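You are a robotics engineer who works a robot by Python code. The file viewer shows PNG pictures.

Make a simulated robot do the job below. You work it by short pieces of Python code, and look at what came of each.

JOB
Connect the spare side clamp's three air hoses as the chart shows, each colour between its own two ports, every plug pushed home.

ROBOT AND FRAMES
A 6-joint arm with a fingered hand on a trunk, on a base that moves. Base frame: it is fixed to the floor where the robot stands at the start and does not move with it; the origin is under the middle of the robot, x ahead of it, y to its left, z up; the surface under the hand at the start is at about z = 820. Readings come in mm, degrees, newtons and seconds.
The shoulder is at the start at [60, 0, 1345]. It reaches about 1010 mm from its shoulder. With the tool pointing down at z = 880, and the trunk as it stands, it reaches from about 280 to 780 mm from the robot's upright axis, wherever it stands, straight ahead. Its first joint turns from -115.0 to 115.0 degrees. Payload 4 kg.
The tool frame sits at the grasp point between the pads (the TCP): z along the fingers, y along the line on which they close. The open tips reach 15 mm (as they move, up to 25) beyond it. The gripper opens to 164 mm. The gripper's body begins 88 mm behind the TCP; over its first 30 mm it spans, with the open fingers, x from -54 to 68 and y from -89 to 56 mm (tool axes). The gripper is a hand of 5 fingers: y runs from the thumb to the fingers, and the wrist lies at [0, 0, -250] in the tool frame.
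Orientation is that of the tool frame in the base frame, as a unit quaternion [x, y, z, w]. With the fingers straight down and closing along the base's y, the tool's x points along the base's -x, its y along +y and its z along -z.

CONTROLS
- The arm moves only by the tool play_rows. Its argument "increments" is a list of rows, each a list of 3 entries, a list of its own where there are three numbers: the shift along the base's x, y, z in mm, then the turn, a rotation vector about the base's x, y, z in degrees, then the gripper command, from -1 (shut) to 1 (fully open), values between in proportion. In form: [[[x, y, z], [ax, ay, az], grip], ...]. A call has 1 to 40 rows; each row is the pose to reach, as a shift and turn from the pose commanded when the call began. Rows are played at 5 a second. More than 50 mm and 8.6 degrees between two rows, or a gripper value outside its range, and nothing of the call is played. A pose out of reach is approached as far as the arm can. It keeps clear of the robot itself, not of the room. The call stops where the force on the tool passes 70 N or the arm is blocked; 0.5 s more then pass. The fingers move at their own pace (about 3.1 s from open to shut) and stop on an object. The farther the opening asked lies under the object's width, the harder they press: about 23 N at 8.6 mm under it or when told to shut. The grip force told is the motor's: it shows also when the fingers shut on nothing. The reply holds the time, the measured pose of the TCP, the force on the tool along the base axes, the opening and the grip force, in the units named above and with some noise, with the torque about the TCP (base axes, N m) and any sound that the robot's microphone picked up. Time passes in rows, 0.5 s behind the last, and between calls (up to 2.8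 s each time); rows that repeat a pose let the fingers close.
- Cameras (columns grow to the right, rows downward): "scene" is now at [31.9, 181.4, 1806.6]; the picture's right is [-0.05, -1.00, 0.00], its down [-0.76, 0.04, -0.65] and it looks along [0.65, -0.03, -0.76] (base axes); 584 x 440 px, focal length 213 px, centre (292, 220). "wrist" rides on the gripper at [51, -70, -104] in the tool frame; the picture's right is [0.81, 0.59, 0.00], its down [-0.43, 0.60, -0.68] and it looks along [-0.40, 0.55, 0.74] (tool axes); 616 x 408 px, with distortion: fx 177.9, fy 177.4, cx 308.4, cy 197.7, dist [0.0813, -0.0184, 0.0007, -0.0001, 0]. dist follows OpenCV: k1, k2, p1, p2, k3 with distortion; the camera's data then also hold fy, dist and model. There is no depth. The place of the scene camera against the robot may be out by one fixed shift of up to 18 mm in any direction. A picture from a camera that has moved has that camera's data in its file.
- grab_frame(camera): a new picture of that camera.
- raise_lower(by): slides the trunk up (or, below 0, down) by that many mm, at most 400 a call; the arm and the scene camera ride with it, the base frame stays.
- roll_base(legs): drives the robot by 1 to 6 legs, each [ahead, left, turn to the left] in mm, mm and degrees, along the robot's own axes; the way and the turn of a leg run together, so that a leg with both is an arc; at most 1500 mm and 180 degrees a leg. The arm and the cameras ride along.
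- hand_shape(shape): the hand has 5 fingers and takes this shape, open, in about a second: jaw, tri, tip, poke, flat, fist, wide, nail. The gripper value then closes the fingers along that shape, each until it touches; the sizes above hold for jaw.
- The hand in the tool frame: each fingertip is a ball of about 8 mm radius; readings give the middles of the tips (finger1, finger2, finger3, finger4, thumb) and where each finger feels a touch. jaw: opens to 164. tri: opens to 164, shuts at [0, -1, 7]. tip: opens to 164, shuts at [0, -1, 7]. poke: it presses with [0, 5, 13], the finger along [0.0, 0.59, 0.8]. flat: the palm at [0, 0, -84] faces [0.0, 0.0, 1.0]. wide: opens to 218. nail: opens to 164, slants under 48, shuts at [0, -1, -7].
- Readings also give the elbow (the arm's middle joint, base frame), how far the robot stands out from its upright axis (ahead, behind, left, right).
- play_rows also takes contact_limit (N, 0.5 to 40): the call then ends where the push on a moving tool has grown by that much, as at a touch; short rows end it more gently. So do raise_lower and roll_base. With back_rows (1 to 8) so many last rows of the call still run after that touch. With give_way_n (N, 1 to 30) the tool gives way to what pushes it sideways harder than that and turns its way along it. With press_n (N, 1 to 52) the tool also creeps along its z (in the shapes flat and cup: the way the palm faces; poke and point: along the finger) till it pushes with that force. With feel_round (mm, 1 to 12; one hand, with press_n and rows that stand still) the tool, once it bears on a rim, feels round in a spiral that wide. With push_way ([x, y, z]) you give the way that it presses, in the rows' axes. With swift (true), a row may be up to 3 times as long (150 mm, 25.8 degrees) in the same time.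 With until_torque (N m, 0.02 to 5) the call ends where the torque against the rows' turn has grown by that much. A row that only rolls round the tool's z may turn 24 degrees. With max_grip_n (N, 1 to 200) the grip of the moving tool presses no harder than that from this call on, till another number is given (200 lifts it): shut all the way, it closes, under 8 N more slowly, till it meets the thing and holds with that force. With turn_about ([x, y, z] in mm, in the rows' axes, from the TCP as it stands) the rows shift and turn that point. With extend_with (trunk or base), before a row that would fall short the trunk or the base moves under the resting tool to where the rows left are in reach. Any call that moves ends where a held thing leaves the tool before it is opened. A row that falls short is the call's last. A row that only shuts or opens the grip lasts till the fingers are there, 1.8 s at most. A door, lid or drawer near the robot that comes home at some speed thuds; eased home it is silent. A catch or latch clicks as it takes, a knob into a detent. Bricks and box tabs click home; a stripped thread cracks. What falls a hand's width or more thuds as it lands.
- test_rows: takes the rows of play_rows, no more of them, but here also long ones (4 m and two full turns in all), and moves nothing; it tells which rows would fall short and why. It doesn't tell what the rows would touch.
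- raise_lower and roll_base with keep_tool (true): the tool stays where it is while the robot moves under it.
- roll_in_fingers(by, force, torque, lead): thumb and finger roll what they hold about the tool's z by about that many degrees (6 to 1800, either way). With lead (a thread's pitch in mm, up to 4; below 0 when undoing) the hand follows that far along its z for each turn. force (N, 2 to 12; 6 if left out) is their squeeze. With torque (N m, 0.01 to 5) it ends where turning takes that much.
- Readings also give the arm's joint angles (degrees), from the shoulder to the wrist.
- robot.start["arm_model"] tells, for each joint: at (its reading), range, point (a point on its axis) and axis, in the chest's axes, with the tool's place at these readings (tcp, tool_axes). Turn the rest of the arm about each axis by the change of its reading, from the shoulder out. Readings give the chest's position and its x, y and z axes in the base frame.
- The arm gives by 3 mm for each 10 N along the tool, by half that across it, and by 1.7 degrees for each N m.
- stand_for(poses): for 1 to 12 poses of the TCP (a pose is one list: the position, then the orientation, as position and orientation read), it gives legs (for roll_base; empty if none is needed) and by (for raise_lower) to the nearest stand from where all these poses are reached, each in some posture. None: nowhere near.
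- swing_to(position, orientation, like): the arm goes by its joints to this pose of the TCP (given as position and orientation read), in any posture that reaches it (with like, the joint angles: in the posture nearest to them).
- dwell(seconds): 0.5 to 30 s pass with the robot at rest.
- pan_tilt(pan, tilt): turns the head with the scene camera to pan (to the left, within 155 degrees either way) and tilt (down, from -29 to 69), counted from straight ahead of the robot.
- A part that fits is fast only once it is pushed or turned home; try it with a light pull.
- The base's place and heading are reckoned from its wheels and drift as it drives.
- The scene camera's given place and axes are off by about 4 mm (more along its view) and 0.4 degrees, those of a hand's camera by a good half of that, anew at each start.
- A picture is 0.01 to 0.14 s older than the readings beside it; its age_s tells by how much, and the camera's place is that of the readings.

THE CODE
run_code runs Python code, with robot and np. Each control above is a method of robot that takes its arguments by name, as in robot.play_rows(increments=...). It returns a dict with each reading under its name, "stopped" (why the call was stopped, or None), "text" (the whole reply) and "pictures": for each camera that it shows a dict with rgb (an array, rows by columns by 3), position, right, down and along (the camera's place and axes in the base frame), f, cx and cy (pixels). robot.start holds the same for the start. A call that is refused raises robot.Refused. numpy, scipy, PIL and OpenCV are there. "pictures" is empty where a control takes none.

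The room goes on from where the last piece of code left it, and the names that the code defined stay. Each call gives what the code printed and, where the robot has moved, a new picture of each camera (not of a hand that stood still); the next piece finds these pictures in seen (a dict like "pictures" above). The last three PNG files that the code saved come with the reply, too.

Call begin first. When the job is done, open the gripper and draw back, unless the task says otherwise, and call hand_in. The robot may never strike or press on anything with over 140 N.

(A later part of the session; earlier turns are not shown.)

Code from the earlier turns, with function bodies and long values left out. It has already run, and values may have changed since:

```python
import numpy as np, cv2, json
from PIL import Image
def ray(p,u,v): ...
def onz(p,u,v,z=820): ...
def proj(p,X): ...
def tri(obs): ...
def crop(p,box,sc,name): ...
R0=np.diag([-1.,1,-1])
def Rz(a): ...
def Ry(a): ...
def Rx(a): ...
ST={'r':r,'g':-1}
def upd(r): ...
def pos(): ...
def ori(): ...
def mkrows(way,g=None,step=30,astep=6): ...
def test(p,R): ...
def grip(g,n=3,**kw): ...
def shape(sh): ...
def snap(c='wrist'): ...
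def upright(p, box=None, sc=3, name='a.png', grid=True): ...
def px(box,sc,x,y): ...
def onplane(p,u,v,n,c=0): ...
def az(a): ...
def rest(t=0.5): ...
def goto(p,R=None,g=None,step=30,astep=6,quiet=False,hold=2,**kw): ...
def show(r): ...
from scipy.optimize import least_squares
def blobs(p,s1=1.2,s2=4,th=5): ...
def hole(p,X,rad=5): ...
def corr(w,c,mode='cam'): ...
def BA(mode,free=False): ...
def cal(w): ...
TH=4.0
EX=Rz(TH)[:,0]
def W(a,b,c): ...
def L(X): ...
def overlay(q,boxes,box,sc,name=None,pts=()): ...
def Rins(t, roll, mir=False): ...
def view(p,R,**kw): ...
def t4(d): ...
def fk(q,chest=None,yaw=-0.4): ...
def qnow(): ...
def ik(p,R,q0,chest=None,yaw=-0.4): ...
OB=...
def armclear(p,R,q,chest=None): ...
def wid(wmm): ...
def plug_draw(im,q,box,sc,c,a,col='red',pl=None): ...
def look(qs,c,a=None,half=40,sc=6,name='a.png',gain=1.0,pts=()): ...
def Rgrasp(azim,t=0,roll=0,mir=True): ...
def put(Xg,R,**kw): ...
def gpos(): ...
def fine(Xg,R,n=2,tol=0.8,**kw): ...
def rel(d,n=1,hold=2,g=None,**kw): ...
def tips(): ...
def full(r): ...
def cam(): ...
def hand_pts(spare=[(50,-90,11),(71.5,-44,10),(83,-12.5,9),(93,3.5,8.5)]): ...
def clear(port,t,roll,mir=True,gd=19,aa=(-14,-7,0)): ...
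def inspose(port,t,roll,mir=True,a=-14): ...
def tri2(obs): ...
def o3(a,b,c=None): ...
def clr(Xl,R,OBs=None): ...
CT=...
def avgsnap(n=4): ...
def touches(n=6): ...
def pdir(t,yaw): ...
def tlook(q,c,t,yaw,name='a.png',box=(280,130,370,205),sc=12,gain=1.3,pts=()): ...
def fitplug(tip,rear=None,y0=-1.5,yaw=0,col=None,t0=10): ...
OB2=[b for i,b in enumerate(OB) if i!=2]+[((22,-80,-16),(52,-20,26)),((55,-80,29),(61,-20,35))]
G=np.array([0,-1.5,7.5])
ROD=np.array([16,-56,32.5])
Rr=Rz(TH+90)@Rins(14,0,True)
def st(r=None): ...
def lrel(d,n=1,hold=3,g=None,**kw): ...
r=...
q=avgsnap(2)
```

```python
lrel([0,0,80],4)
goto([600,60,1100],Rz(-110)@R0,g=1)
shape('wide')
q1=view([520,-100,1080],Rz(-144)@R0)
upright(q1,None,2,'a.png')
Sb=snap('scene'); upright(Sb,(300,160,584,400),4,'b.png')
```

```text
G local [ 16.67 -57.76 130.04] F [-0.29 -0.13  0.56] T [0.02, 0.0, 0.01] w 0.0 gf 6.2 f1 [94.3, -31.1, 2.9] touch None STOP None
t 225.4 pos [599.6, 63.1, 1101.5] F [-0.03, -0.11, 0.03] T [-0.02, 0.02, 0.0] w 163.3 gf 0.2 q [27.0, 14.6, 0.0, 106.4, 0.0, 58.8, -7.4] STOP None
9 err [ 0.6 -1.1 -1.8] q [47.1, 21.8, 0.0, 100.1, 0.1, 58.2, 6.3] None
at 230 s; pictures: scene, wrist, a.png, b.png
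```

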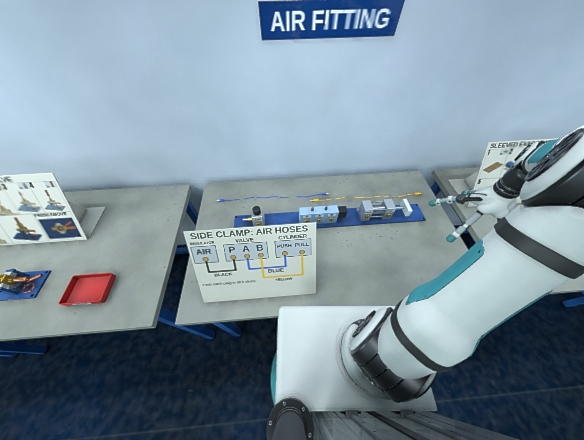

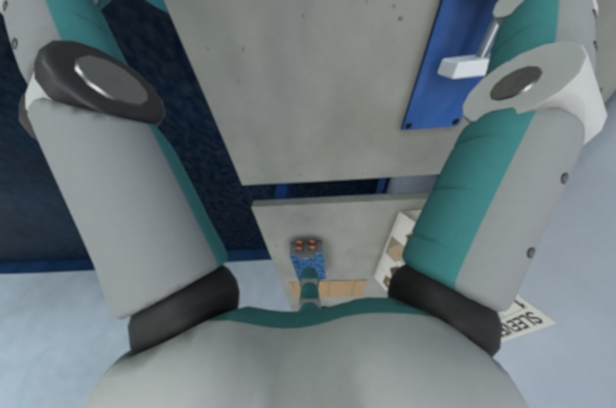

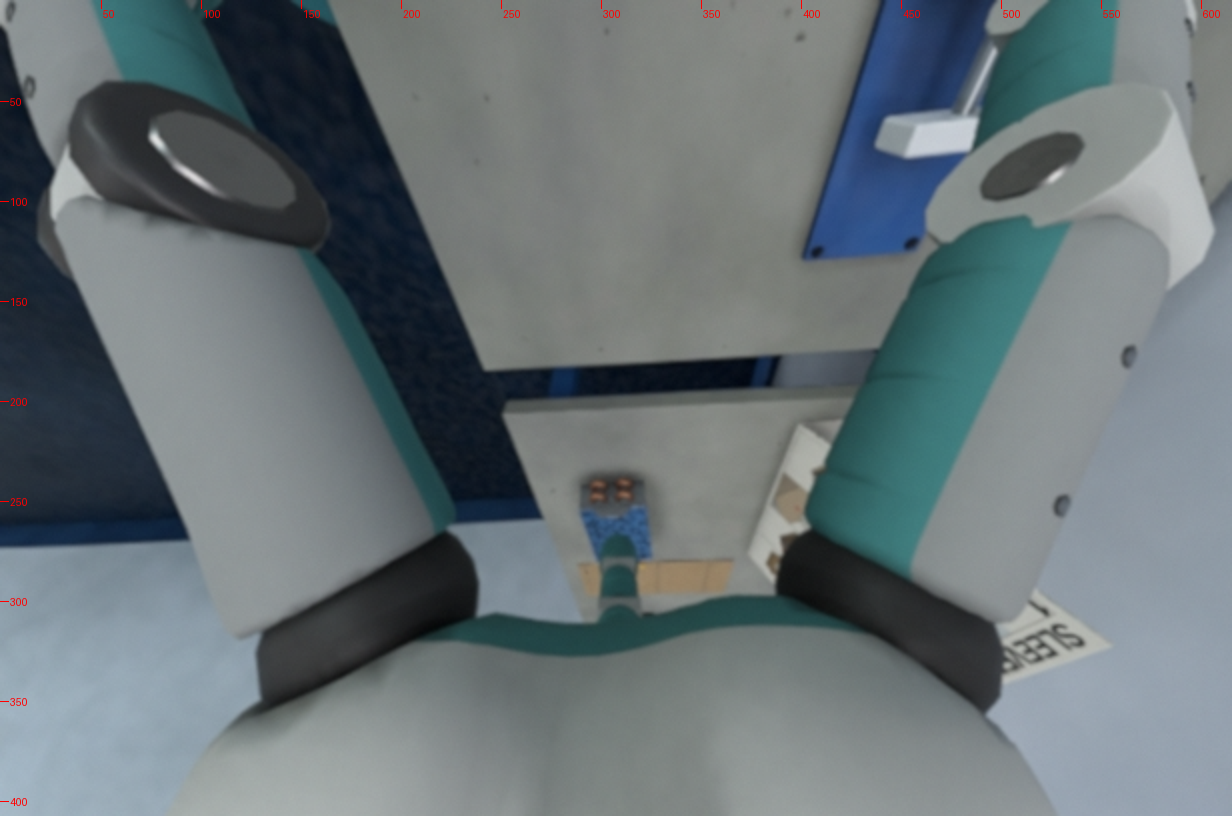

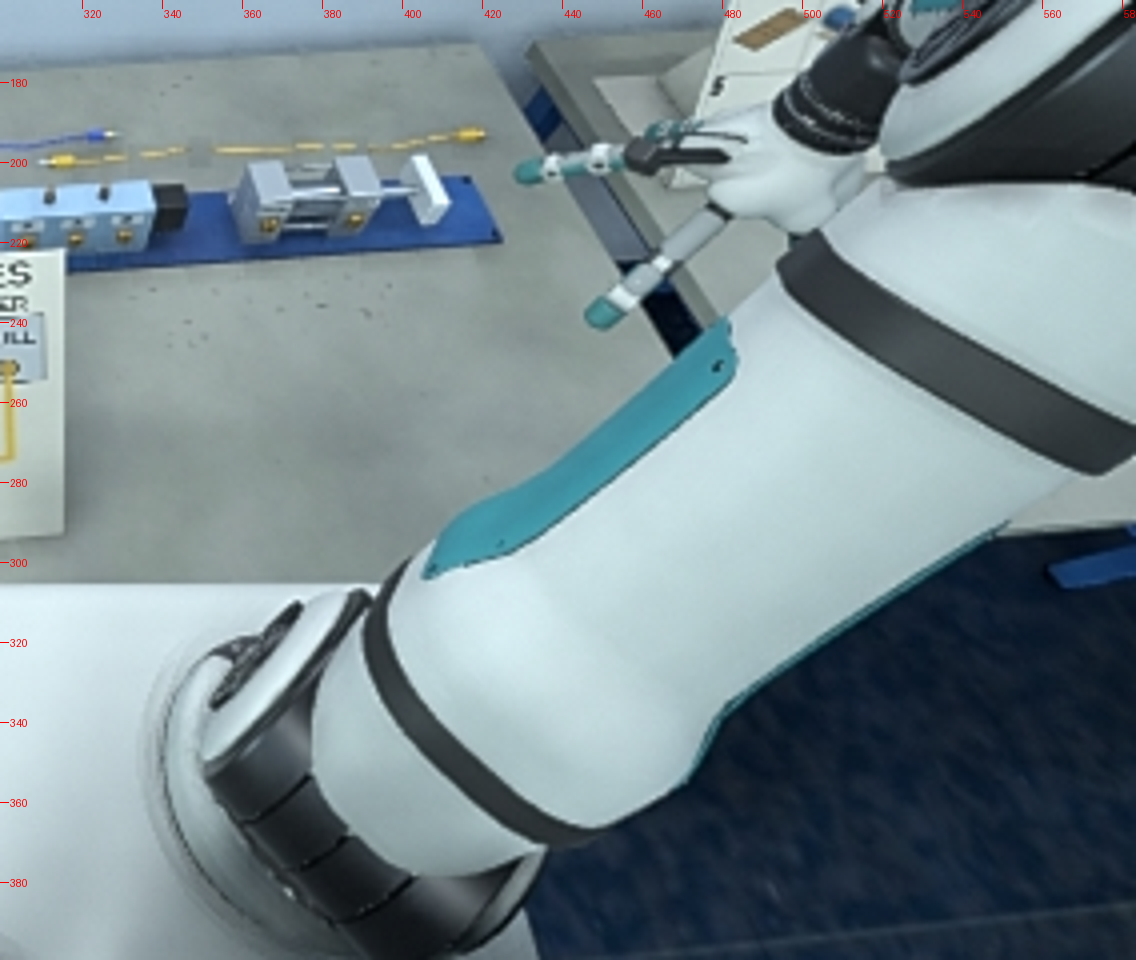

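```python
goto([520,100,1180],Rz(-80)@R0)
r=upd(robot.roll_base(legs=[[-500,0,0],[-200,-500,0]]));full(r); print(r['robot x, y, heading'])
upd(robot.pan_tilt(pan=-10,tilt=50))
Sb=snap('scene'); upright(Sb,None,2,'b.png')
```

```text
t 233.8 pos [519.7, 100.5, 1179.8] F [-0.19, 0.24, 0.01] T [-0.01, -0.04, 0.02] w 217.2 gf 0.1 q [27.4, -3.6, 0.0, 116.2, -0.1, 67.1, -37.7] STOP None
time: 239.9 | position: [-173.5, -401.1, 1180.5] | torque: [0.01, 0.02, 0.01] | gripper_width: 217.2 | finger_force: 0.0 | fingertips: [[111.8, -35.9, -11.4], [69.3, 94.3, -11.4], [-68.5, 95.4, -10.9], [-112.2, -35.2, -10.8], [0.3, -117.0, -13.2]] | joint angles: [27.5, -3.6, 0.0, 116.2, -0.1, 67.2, -37.8]
[-594.6, -209.6, -0.8]
at 241 s; pictures: scene, wrist, b.png
```

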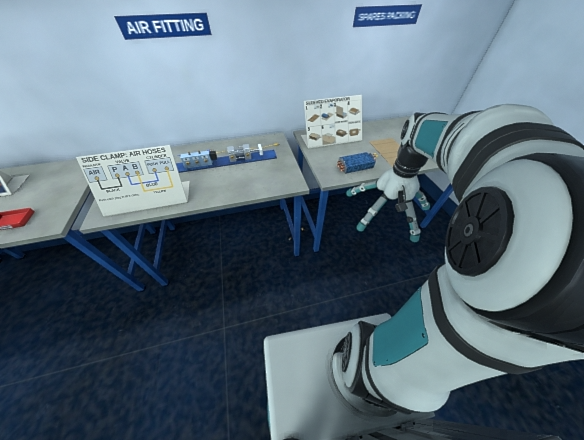

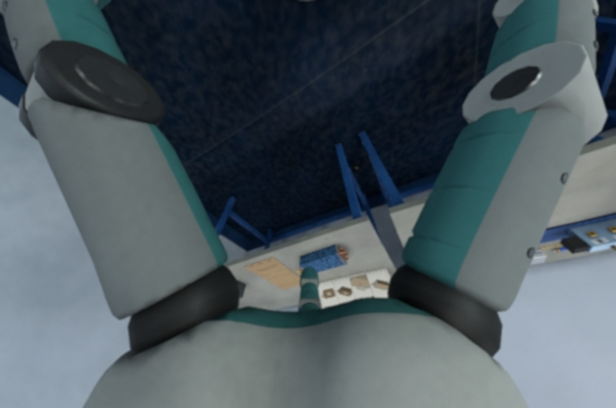

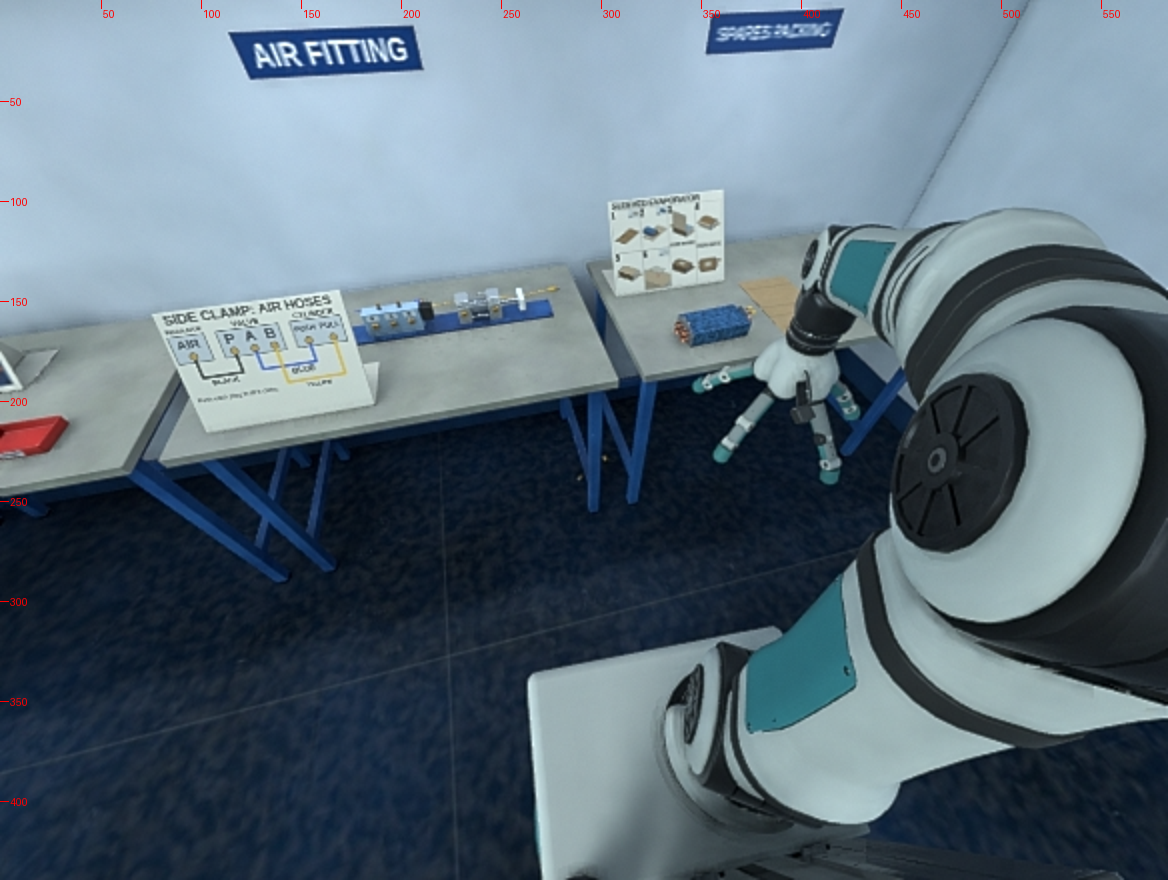

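```python
for q in [(289.5,238.5),(302,229),(296.5,255.5),(316,250.5),(166,285),(141,290)]: print(onz(Sb,*q,5))
r=upd(robot.raise_lower(by=-400)); r=upd(robot.raise_lower(by=-250)); full(r); print(r['chest position'],r['trunk travel left (down, up)'])
upd(robot.pan_tilt(pan=-10,tilt=35)); rest(1)
def bright(p,g=2.2):
    q=dict(p); q['rgb']=(255*(p['rgb']/255.)**(1/g)).astype(np.uint8); return q
def savg(n=4):
    ws=[snap('scene') for i in range(n)]; w=ws[-1]; w['rgb']=np.mean([x['rgb'] for x in ws],0).round().astype(np.uint8); return w
Sc=savg(); upright(bright(Sc),(220,130,380,290),7,'b.png')
```

```text
[ 581.34 -230.9     5.  ]
[ 669.9  -370.92    5.  ]
[ 389.27 -259.36    5.  ]
[ 407.45 -442.65    5.  ]
[316.61 826.95   5.  ]
[ 309.82 1013.84    5.  ]
time: 249.9 | position: [-173.7, -402.8, 531.3] | torque: [-0.02, 0.01, -0.01] | gripper_width: 217.2 | finger_force: 0.0 | fingertips: [[111.8, -35.9, -11.4], [69.3, 94.3, -11.4], [-68.5, 95.4, -10.9], [-112.2, -35.2, -10.8], [0.3, -117.0, -13.2]] | joint angles: [27.4, -3.4, 0.0, 116.3, -0.2, 66.8, -37.8]
[-591.6, -210.3, 548.5] [-74.0, 916.0]
at 252 s; pictures: scene, wrist, b.png
```

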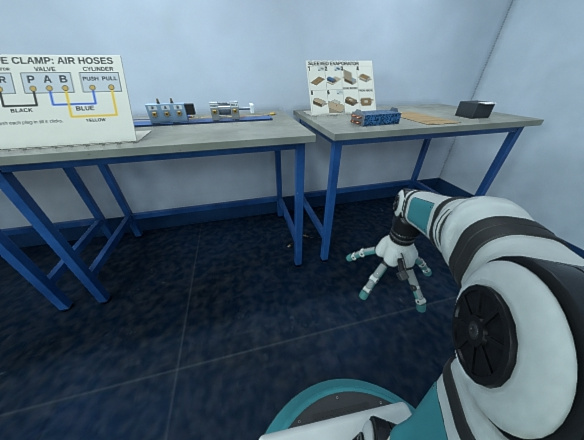

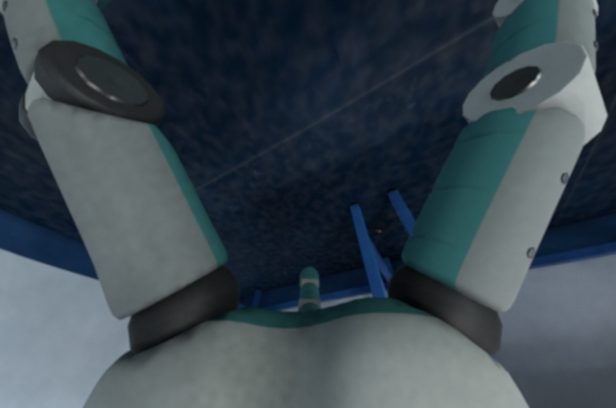

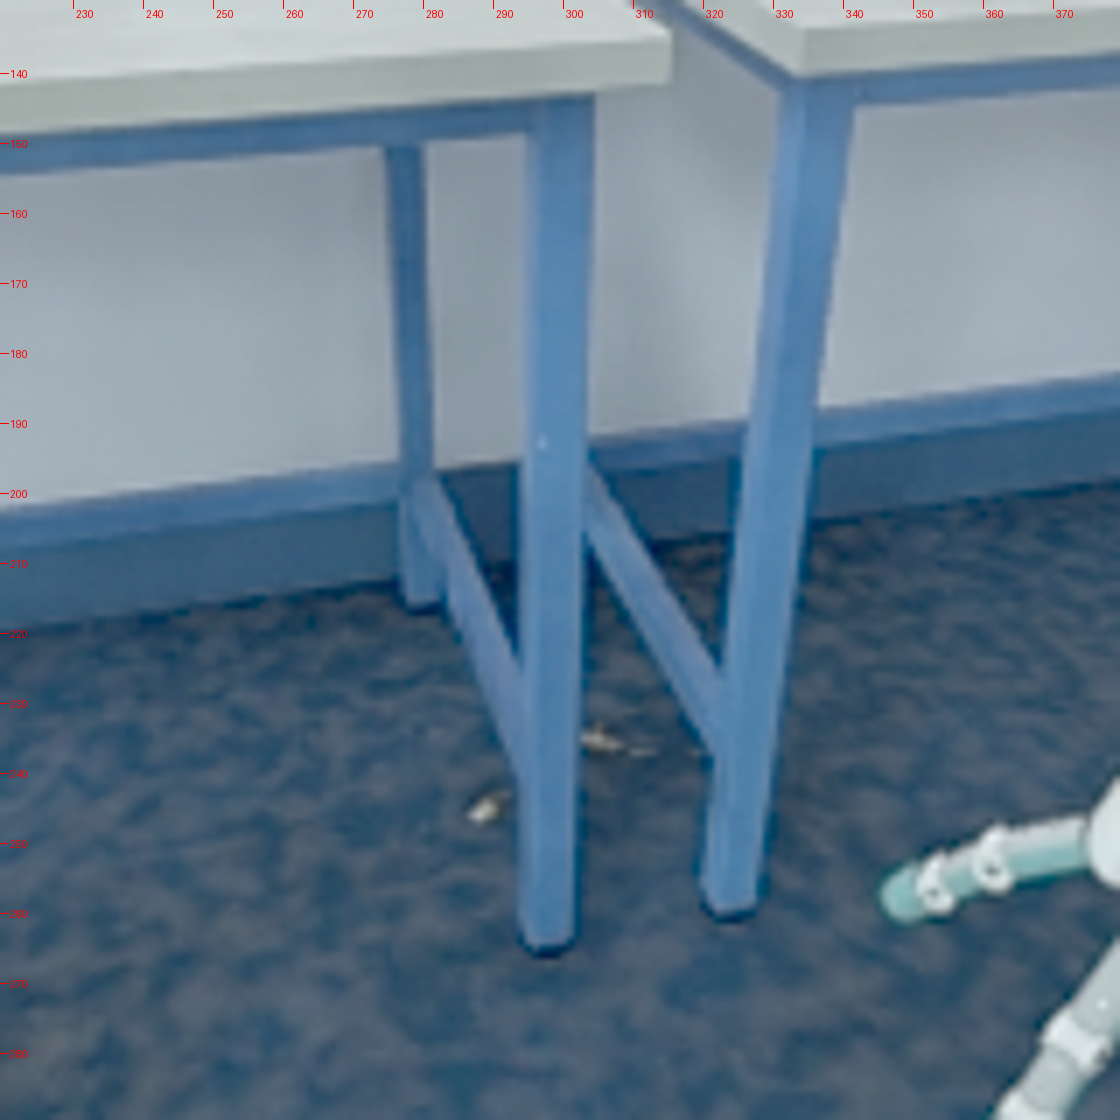

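```python
bb=(220,130)
for n,qq in dict(plug1=(485,810),plug2=(598,740),legF=(548,952),legR=(420,610),leg2F=(730,917)).items(): print(n,onz(Sc,*px(bb,7,*qq),3))
LF=onz(Sc,*px(bb,7,548,952),0)+[18,0,0]; LR=onz(Sc,*px(bb,7,420,610),0)+[18,0,0]
n_=np.array([-(LR-LF)[1],(LR-LF)[0],0]);n_/=np.linalg.norm(n_)
for qq,off in [((520,775),15),((447,590),15),((520,660),-15),((440,480),-15)]: print(onplane(Sc,*px(bb,7,*qq),n_,n_@LF+off))
print('apron bottom',onplane(Sc,*px(bb,7,300,152),EX,EX@LF-18))
upd(robot.raise_lower(by=-60))
goto([-70,-210,300],Rz(-54)@R0)
print(ST['r']['elbow'],ST['r']['chest position'])
r=upd(robot.roll_base(legs=[[0,170,0],[330,0,0]]));full(r); print(r['robot x, y, heading'],r['elbow'])
rest(1); q=avgsnap(); upright(bright(q),None,2,'a.png')
```

```text
plug1 [ 589.02 -232.86    3.  ]
plug2 [ 678.28 -373.7     3.  ]
legF [ 386.35 -256.26    3.  ]
legR [ 964.32 -217.59    3.  ]
leg2F [ 397.81 -434.66    3.  ]
[ 440.48 -239.61  173.86]
[ 734.86 -219.91  181.04]
[ 555.96 -261.95  213.8 ]
[ 902.93 -238.74  216.76]
apron bottom [377.15 -87.02 750.2 ]
t 255.9 pos [-69.6, -210.8, 299.4] F [0.08, 0.55, -0.46] T [0.02, 0.01, -0.03] w 217.2 gf 0.1 q [-0.7, 18.1, 0.0, 116.8, 0.0, 45.0, -36.1] STOP None
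[-385.5, -212.2, 808.4] [-590.8, -210.4, 485.9]
time: 259.4 | position: [260.8, -52.7, 300.4] | torque: [0.01, 0.01, -0.03] | gripper_width: 217.2 | finger_force: 0.1 | fingertips: [[111.8, -35.9, -11.4], [69.3, 94.3, -11.4], [-68.5, 95.4, -10.9], [-112.2, -35.2, -10.8], [0.3, -117.0, -13.2]] | joint angles: [-0.6, 18.1, 0.0, 116.8, 0.1, 45.0, -36.2]
[-262.5, -48.4, -1.6] [-54.8, -51.5, 807.7]
at 260 s; pictures: scene, wrist, a.png
```

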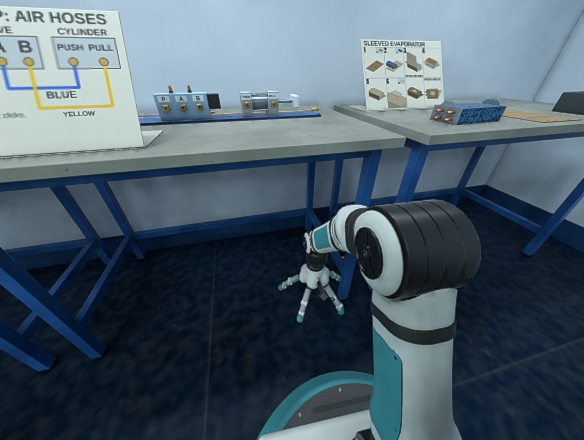

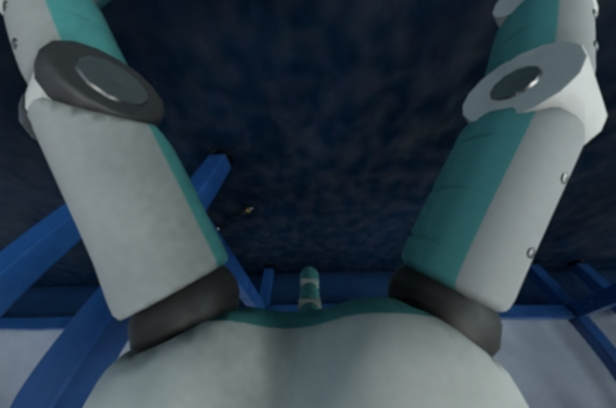

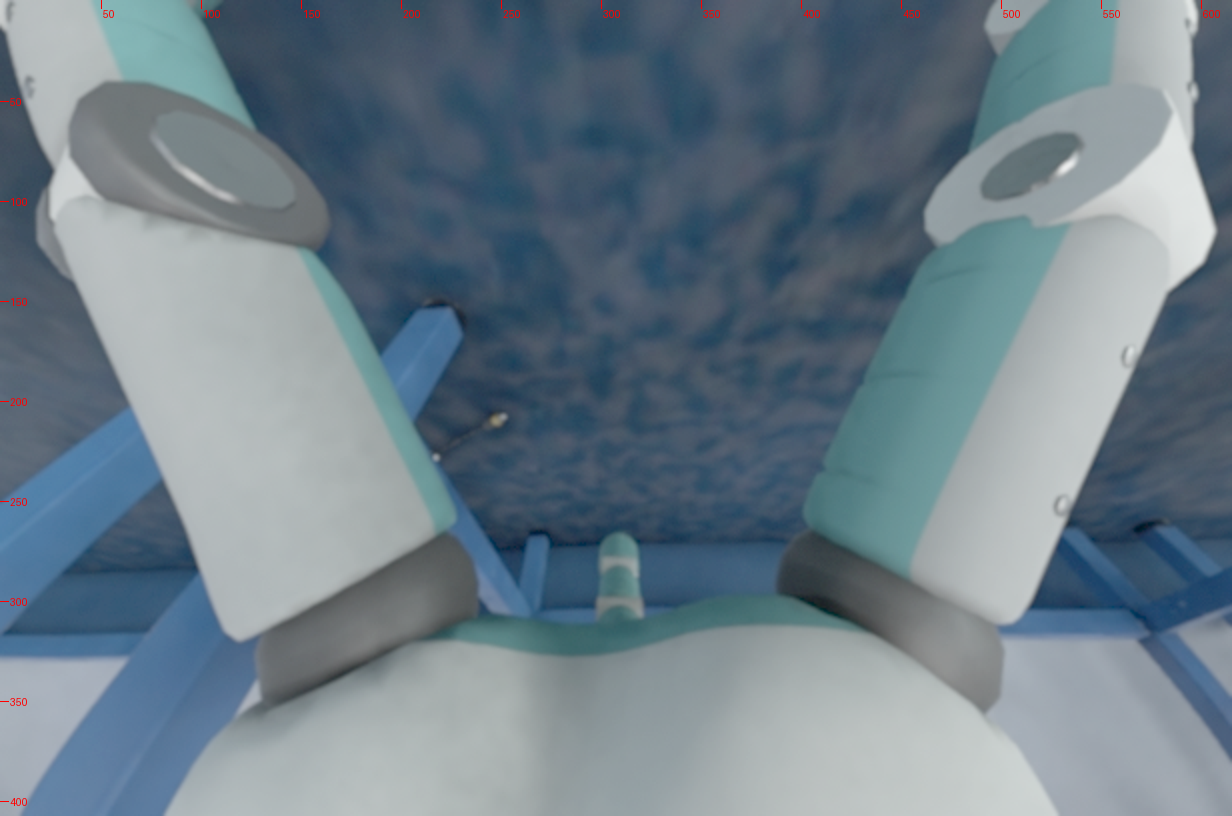

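```python
V2=[]
goto([330,-60,150],Rz(-54)@R0)
qa=view([430,-70,110],Rz(-100)@R0); print(ST['r']['elbow'])
qa['rgb']=avgsnap()['rgb']
r=upd(robot.roll_base(legs=[[110,0,0]]));full(r); print(r['robot x, y, heading'],r['elbow'])
qb=view([560,-80,80],Rz(-135)@R0); qb['rgb']=avgsnap()['rgb']
upright(bright(qa),None,2,'a.png');upright(bright(qb),None,2,'b.png')
```

```text
t 262.1 pos [326.0, -60.3, 148.8] F [0.47, 0.11, -0.52] T [0.0, 0.01, 0.01] w 217.2 gf 0.1 q [0.0, 43.5, 0.0, 102.6, -0.1, 33.9, -37.1] STOP None
0 err [3.2 0.6 0.5] q [0.6, 60.0, 0.0, 76.2, -0.1, 43.5, 8.0] None
[122.8, -57.3, 627.8]
time: 266.9 | position: [542.5, -73.0, 110.8] | torque: [-0.02, 0.0, 0.01] | gripper_width: 217.2 | finger_force: 0.1 | fingertips: [[111.8, -35.9, -11.4], [69.3, 94.3, -11.4], [-68.5, 95.4, -10.9], [-112.2, -35.2, -10.8], [0.3, -117.0, -13.2]] | joint angles: [0.6, 60.0, 0.0, 76.2, -0.1, 43.5, 8.0]
[-148.0, -51.0, -1.6] [232.9, -63.8, 630.1]
1 err [0.4 0.5 0. ] q [1.2, 66.3, 0.0, 68.8, -0.1, 45.0, 42.3] None
at 270 s; pictures: scene, wrist, a.png, b.png
```

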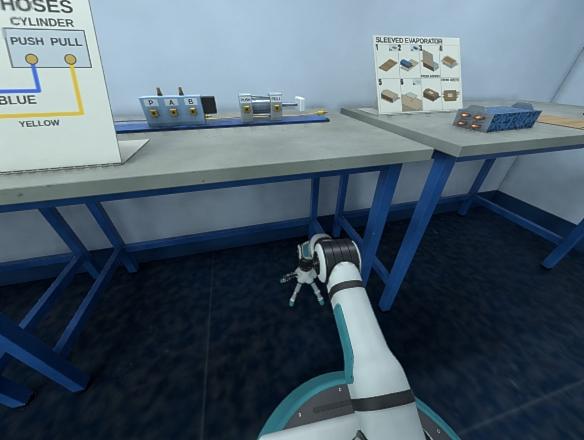

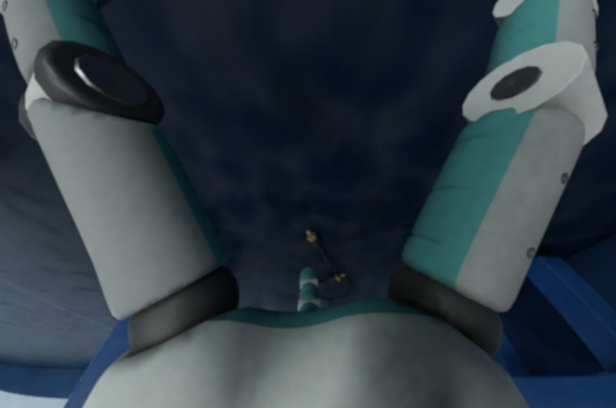

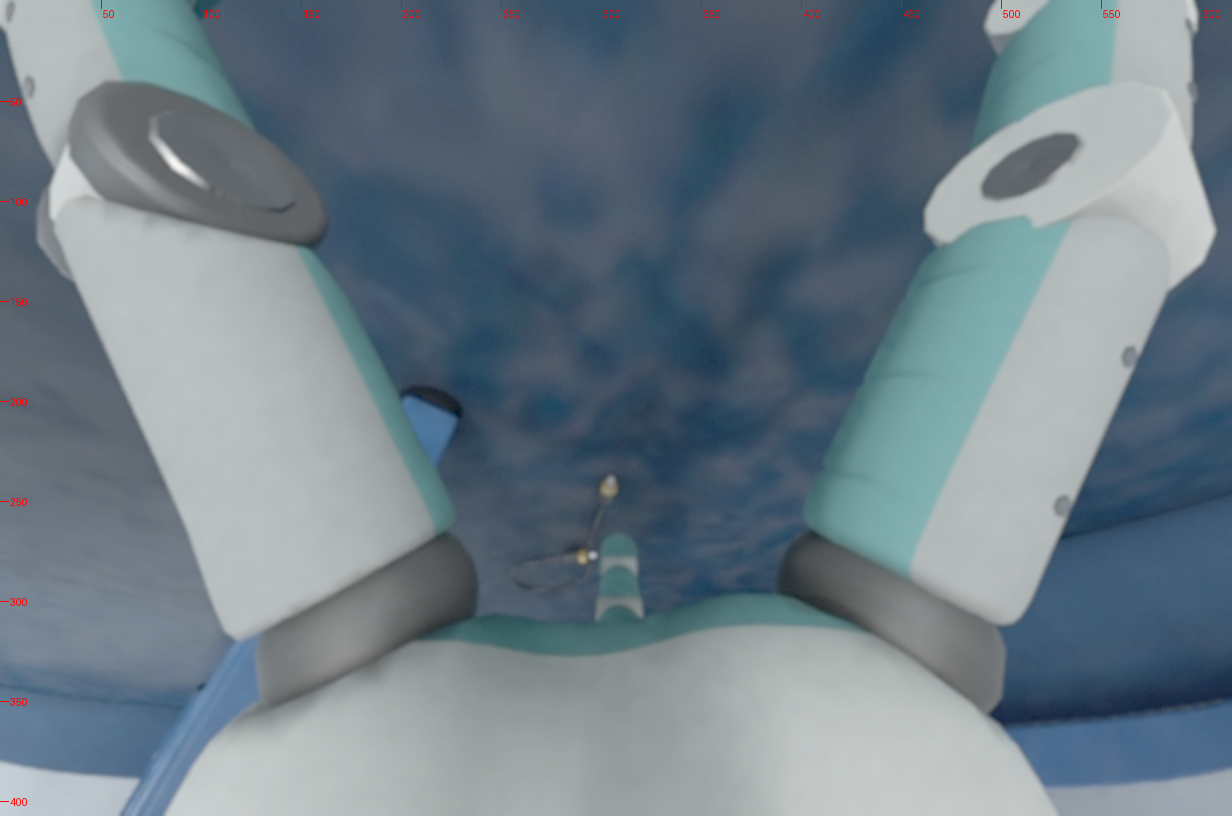

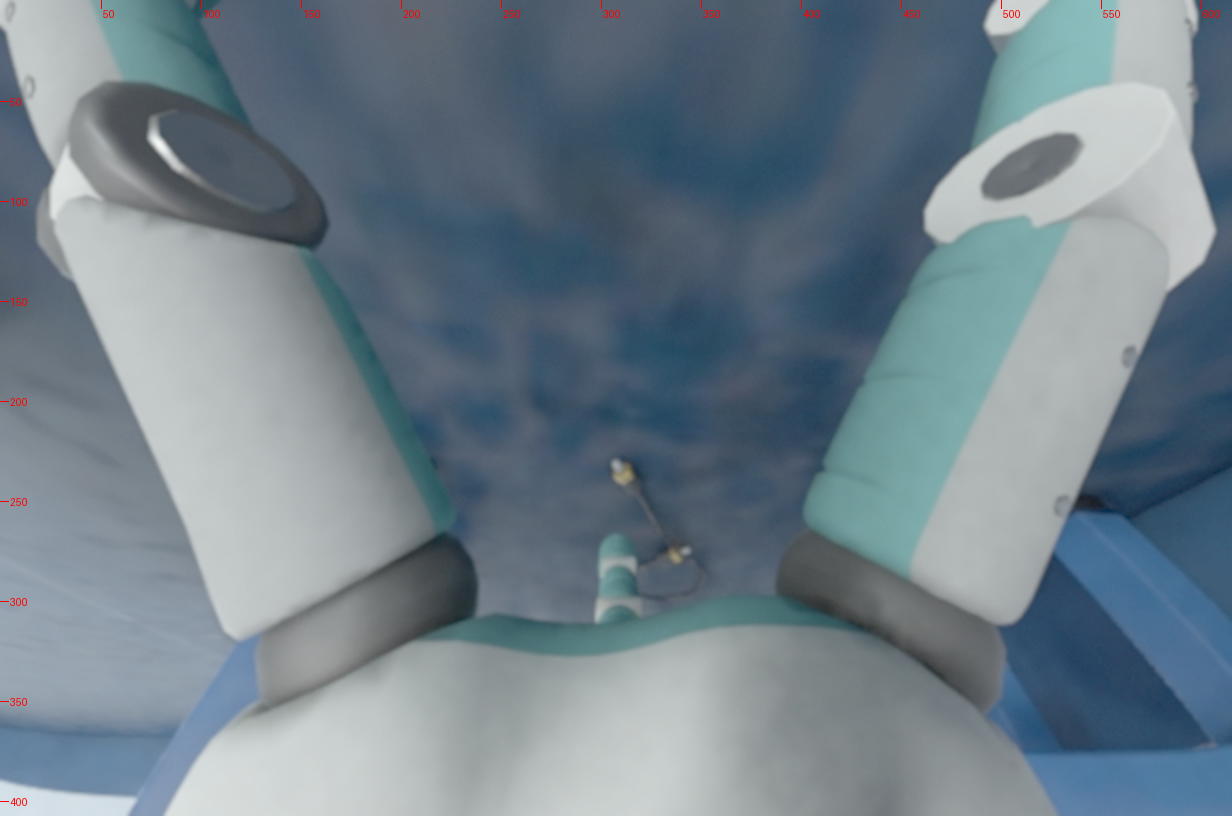

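```python
print('collar',tri([(qa,304,244),(qb,311.2,236.7)]),onz(qb,311.2,236.7,7))
print('nose',tri([(qa,304.7,240),(qb,307.7,232)]),onz(qb,307.7,232,7))
print('hose',onz(qb,322,252,3),onz(qb,329,265,3),onz(qa,299,260,3))
print('plug2',tri([(qa,291,278),(qb,337,277)]))
for u,v in [(351,287),(340,296),(320,297)]: print(onz(qb,u,v,3))
for u,v in [(270,295),(256,288),(270,280)]: print(onz(qa,u,v,3))
print('front leg',onz(qa,215,198,0),onz(qa,230,205,0),'rear leg',onz(qb,540,251,0))
# rail edges in qb
for u,v in [(500,355),(512,376),(528,277),(580,333),(605,368),(560,258),(615,312)]:
    print((u,v),onz(qb,u,v,178),onz(qb,u,v,215))
Sd=savg(); upright(bright(Sd),(290,200,420,330),7,'b.png')
```

```text
collar (array([ 591.17, -245.07,    9.69]), [array([ 0. , -0.2]), array([0. , 0.2])]) [ 591.74 -248.32    7.  ]
nose (array([ 583.63, -235.05,    8.42]), [array([ 0.1, -0.2]), array([0. , 0.3])]) [ 583.8 -236.3    7. ]
hose [ 621.67 -299.47    3.  ] [ 646.81 -346.8     3.  ] [ 636.37 -310.38    3.  ]
plug2 (array([ 671.77, -379.28,   12.08]), [array([ 0. , -0.2]), array([0.1, 0.2])])
[ 726.55 -445.63    3.  ]
[ 716.05 -508.08    3.  ]
[ 664.46 -525.26    3.  ]
[ 716.34 -532.49    3.  ]
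[ 653.94 -515.84    3.  ]
[ 651.78 -445.2     3.  ]
front leg [ 406.03 -258.12    0.  ] [ 430.72 -256.6    -0.  ] rear leg [ 993.83 -225.8     0.  ]
(500, 355) [587.77 -36.72 178.  ] [345.9 187.9 215. ]
(512, 376) [618.6  -65.48 178.  ] [197.17 326.64 215.  ]
(528, 277) [564.18  -9.1  178.  ] [459.71  54.67 215.  ]
(580, 333) [584.47 -21.21 178.  ] [361.81 113.08 215.  ]
(605, 368) [632.01 -50.41 178.  ] [132.52 253.91 215.  ]
(560, 258) [563.57  -6.46 178.  ] [462.63  41.94 215.  ]
(615, 312) [579.65 -14.23 178.  ] [385.05  79.42 215.  ]
at 270 s; pictures: b.png
```

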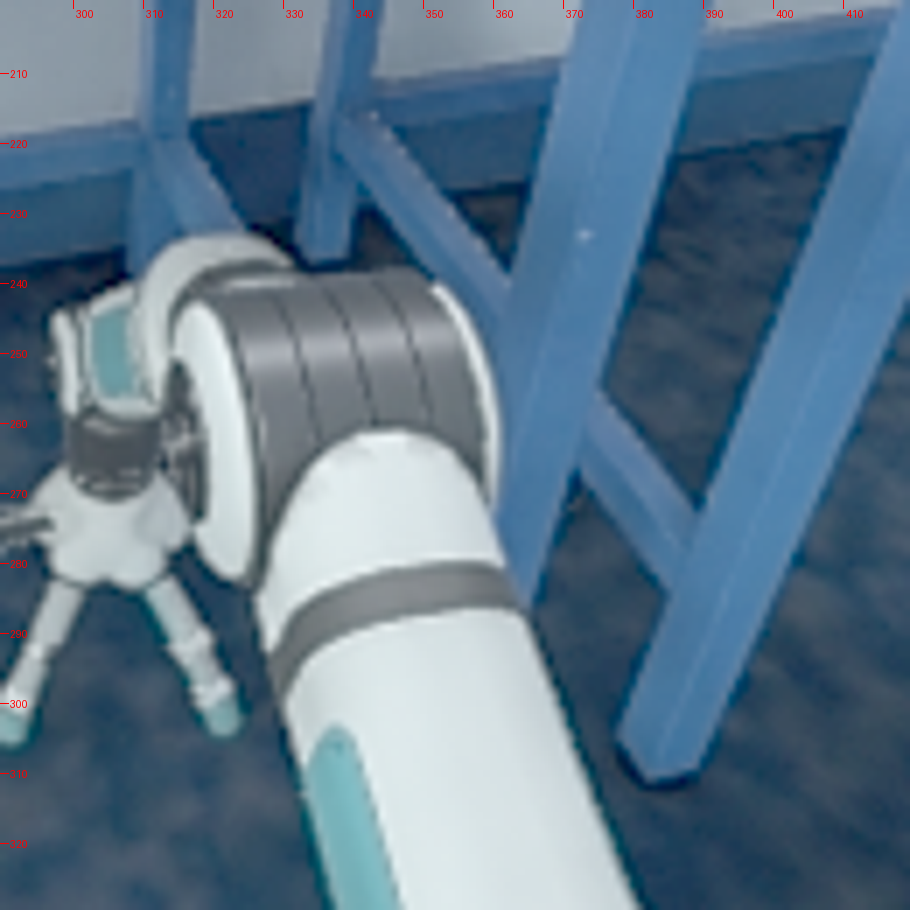

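```python
qc=view([570,-110,200],Rz(-140)@R0); qc['rgb']=avgsnap()['rgb']; print(ST['r']['elbow'])
qd=view([570,-110,260],Rz(-140)@R0); qd['rgb']=avgsnap()['rgb']; print(ST['r']['elbow'])
qe=view([560,-60,160],Rz(-140)@R0); qe['rgb']=avgsnap()['rgb']
Image.fromarray(np.vstack([np.array(upright(bright(q),(190,130,430,320),4,None)) for q in (qc,qd)])).save('a.png'); upright(bright(qe),(190,130,430,320),4,'b.png')
```

```text
2 err [1.1 0.6 1.2] q [3.8, 55.1, 0.0, 70.5, 0.3, 54.4, 44.7] None
[219.8, -81.1, 654.0]
3 err [-1.5  0.5 -1.1] q [3.8, 49.4, 0.0, 71.5, 0.2, 58.6, 44.7] None
[201.0, -78.2, 684.3]
4 err [ 0.7 -2.6  1.4] q [-0.4, 57.0, 0.0, 73.3, -0.1, 49.6, 49.1] None
at 277 s; pictures: scene, wrist, a.png, b.png
```

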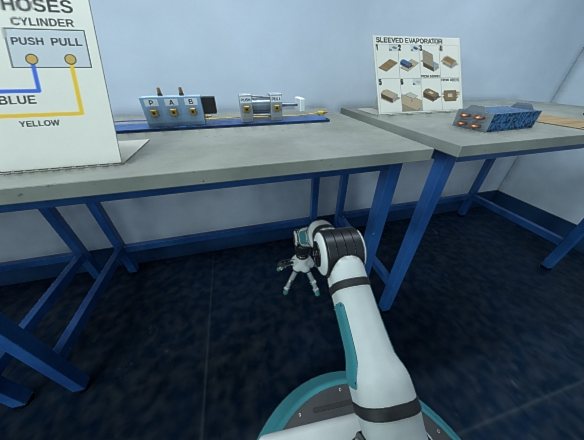

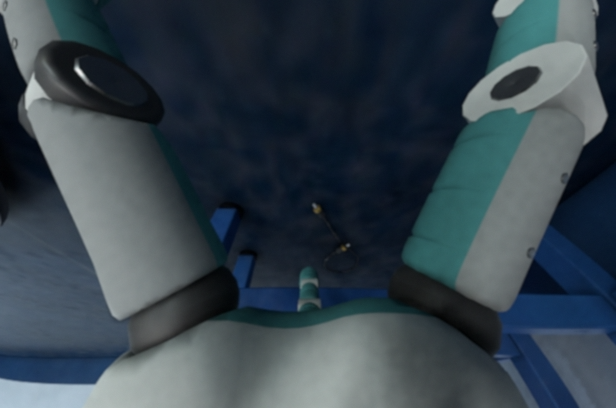

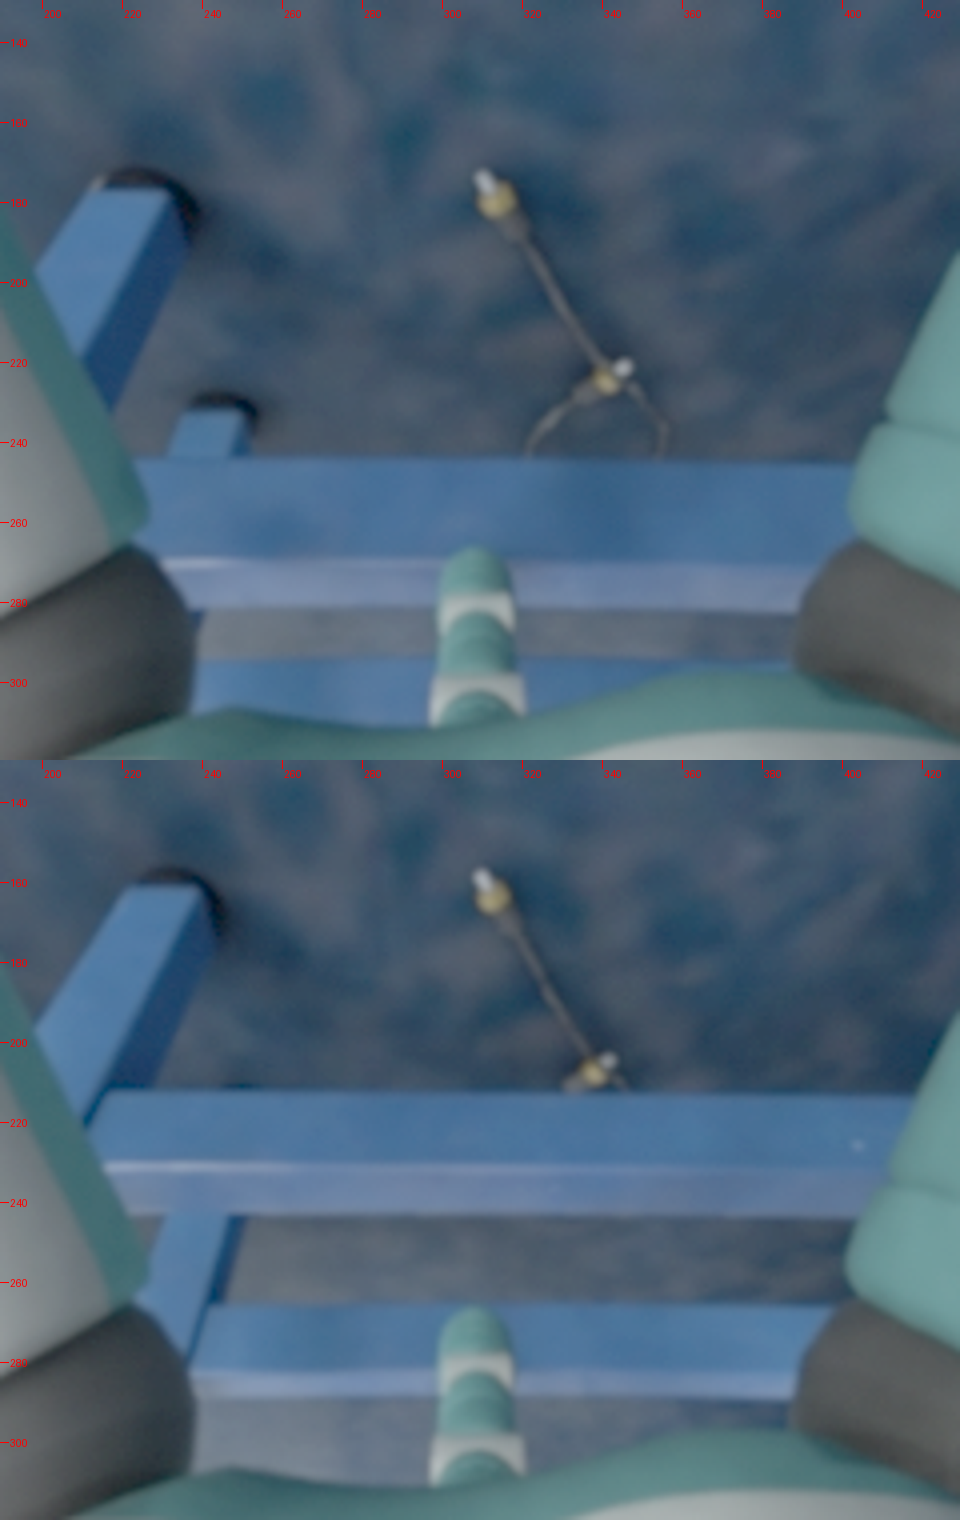

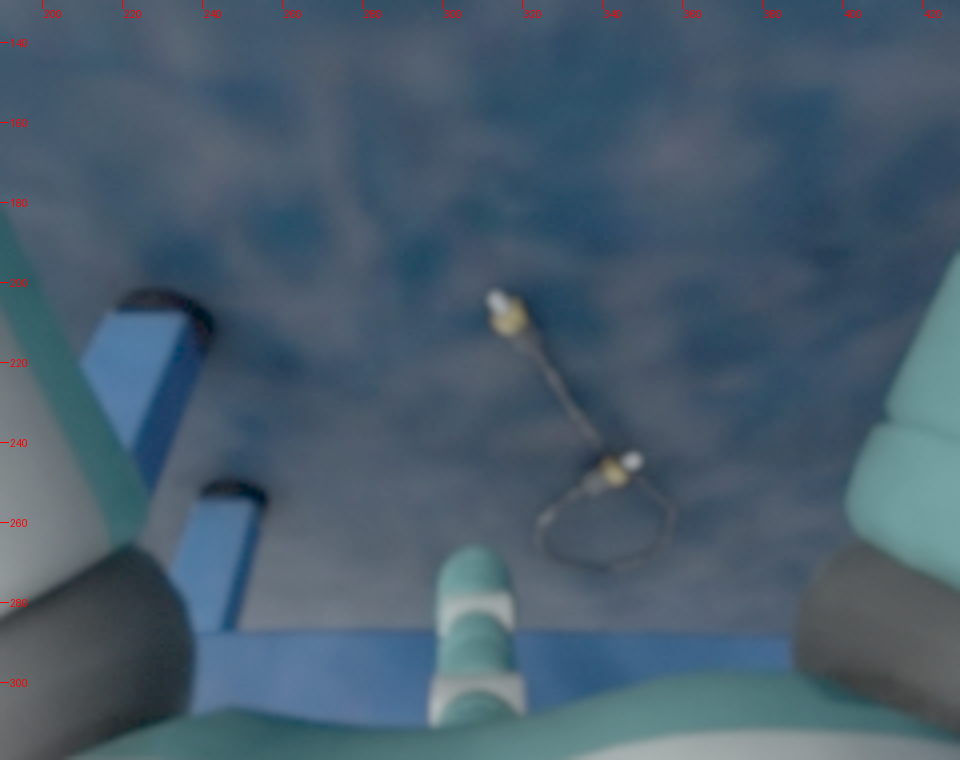

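```python
def triyz(obs):
    A=np.zeros((2,2));b=np.zeros(2);Rl=Rz(3.5)
    for q,u,v in obs:
        o,d=ray(q,u,v); o=(Rl.T@(o-[590,0,0]))[1:]; d=(Rl.T@d)[1:]; d/=np.linalg.norm(d); M=np.eye(2)-np.outer(d,d);A+=M;b+=M@o
    return np.linalg.solve(A,b)
b_=(190,130)
print('bottom near',triyz([(qc,*px(b_,4,560,459)),(qd,*px(b_,4,560,1092-760)),(qe,*px(b_,4,560,632))]))
print('top near',triyz([(qc,*px(b_,4,560,563)),(qd,*px(b_,4,560,1166-760))]))
print('top far',triyz([(qc,*px(b_,4,560,608)),(qd,*px(b_,4,560,1215-760))]))
col,e=tri([(qa,304,244),(qb,311.2,236.7),(qc,*px(b_,4,496,199)),(qd,*px(b_,4,492,897-760)),(qe,*px(b_,4,508,315))]);print(col,e)
nos,e=tri([(qa,304.7,240),(qb,307.7,232),(qc,*px(b_,4,483,178)),(qd,*px(b_,4,482,877-760)),(qe,*px(b_,4,495,298))]);print(nos,e)
print(onz(qc,*px(b_,4,520,236),7),onz(qc,*px(b_,4,560,298),4),onz(qe,*px(b_,4,532,350),7))
```

```text
bottom near [-242.98  163.63]
top near [-242.13  201.41]
top far [-274.95  201.02]
[ 590.09 -244.19   10.23] [array([-0.1, -0.3]), array([-0.5,  0.1]), array([-0.1, -0. ]), array([ 0.4, -0.4]), array([0.2, 0.6])]
[ 582.55 -232.99    9.32] [array([ 0.4, -0.4]), array([-0.4, -0.1]), array([-0.1,  0.2]), array([ 0. , -0.1]), array([0.3, 0.5])]
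[ 605.8  -270.58    7.  ] [ 635.28 -318.83    4.  ] [ 605.99 -272.38    7.  ]
at 277 s; pictures: none, as the robot has not moved
```

```python
Rk=Rx(4)@Rz(-140)@R0
f3=np.array(ST['r']['fingertips'][2]); print(f3,(Rk@np.array(ST['r']['fingertips']).T).T, Rk[:,2])
def puttip(X,R,**kw): return goto(np.array(X)-R@f3,R,**kw)
puttip([597,-200,60],Rk,step=15)
puttip([602.5,-286,35],Rk,step=10,contact_limit=5)
rest(.8); print(tips())
q=avgsnap(); im=upright(bright(q),(250,200,380,320),7,'a.png')
look([bright(q)],[598.3,-257.5,8],Rz(122)[:,0],half=45,sc=9,name='b.png',pts=[[603,-287,0],tips()[2]])
```

```text
[-68.5  95.4 -10.9] [[  62.57   98.33   18.3 ]
 [ 113.7   -28.42    9.44]
 [   8.85 -117.59    2.7 ]
 [-108.58  -45.8     7.62]
 [ -74.98   88.68   19.43]] [ 0.    0.07 -1.  ]
t 280.0 pos [588.0, -82.3, 57.0] F [0.18, 0.09, 0.03] T [-0.02, 0.02, 0.01] w 217.2 gf 0.1 q [2.7, 74.2, 0.0, 56.7, 5.4, 49.6, 42.2] STOP None
t 284.1 pos [593.2, -167.3, 32.6] F [0.07, -0.19, -0.1] T [0.0, 0.01, 0.01] w 217.2 gf 0.1 q [9.7, 80.8, 0.0, 47.5, 5.1, 52.3, 35.6] STOP None
[[ 655.65  -68.92   51.13]
 [ 706.86 -195.67   42.78]
 [ 602.06 -284.88   35.68]
 [ 484.6  -213.11   39.86]
 [ 518.1   -78.6    51.58]]
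box (258, 186)
at 285 s; pictures: scene, wrist, a.png, b.png
```

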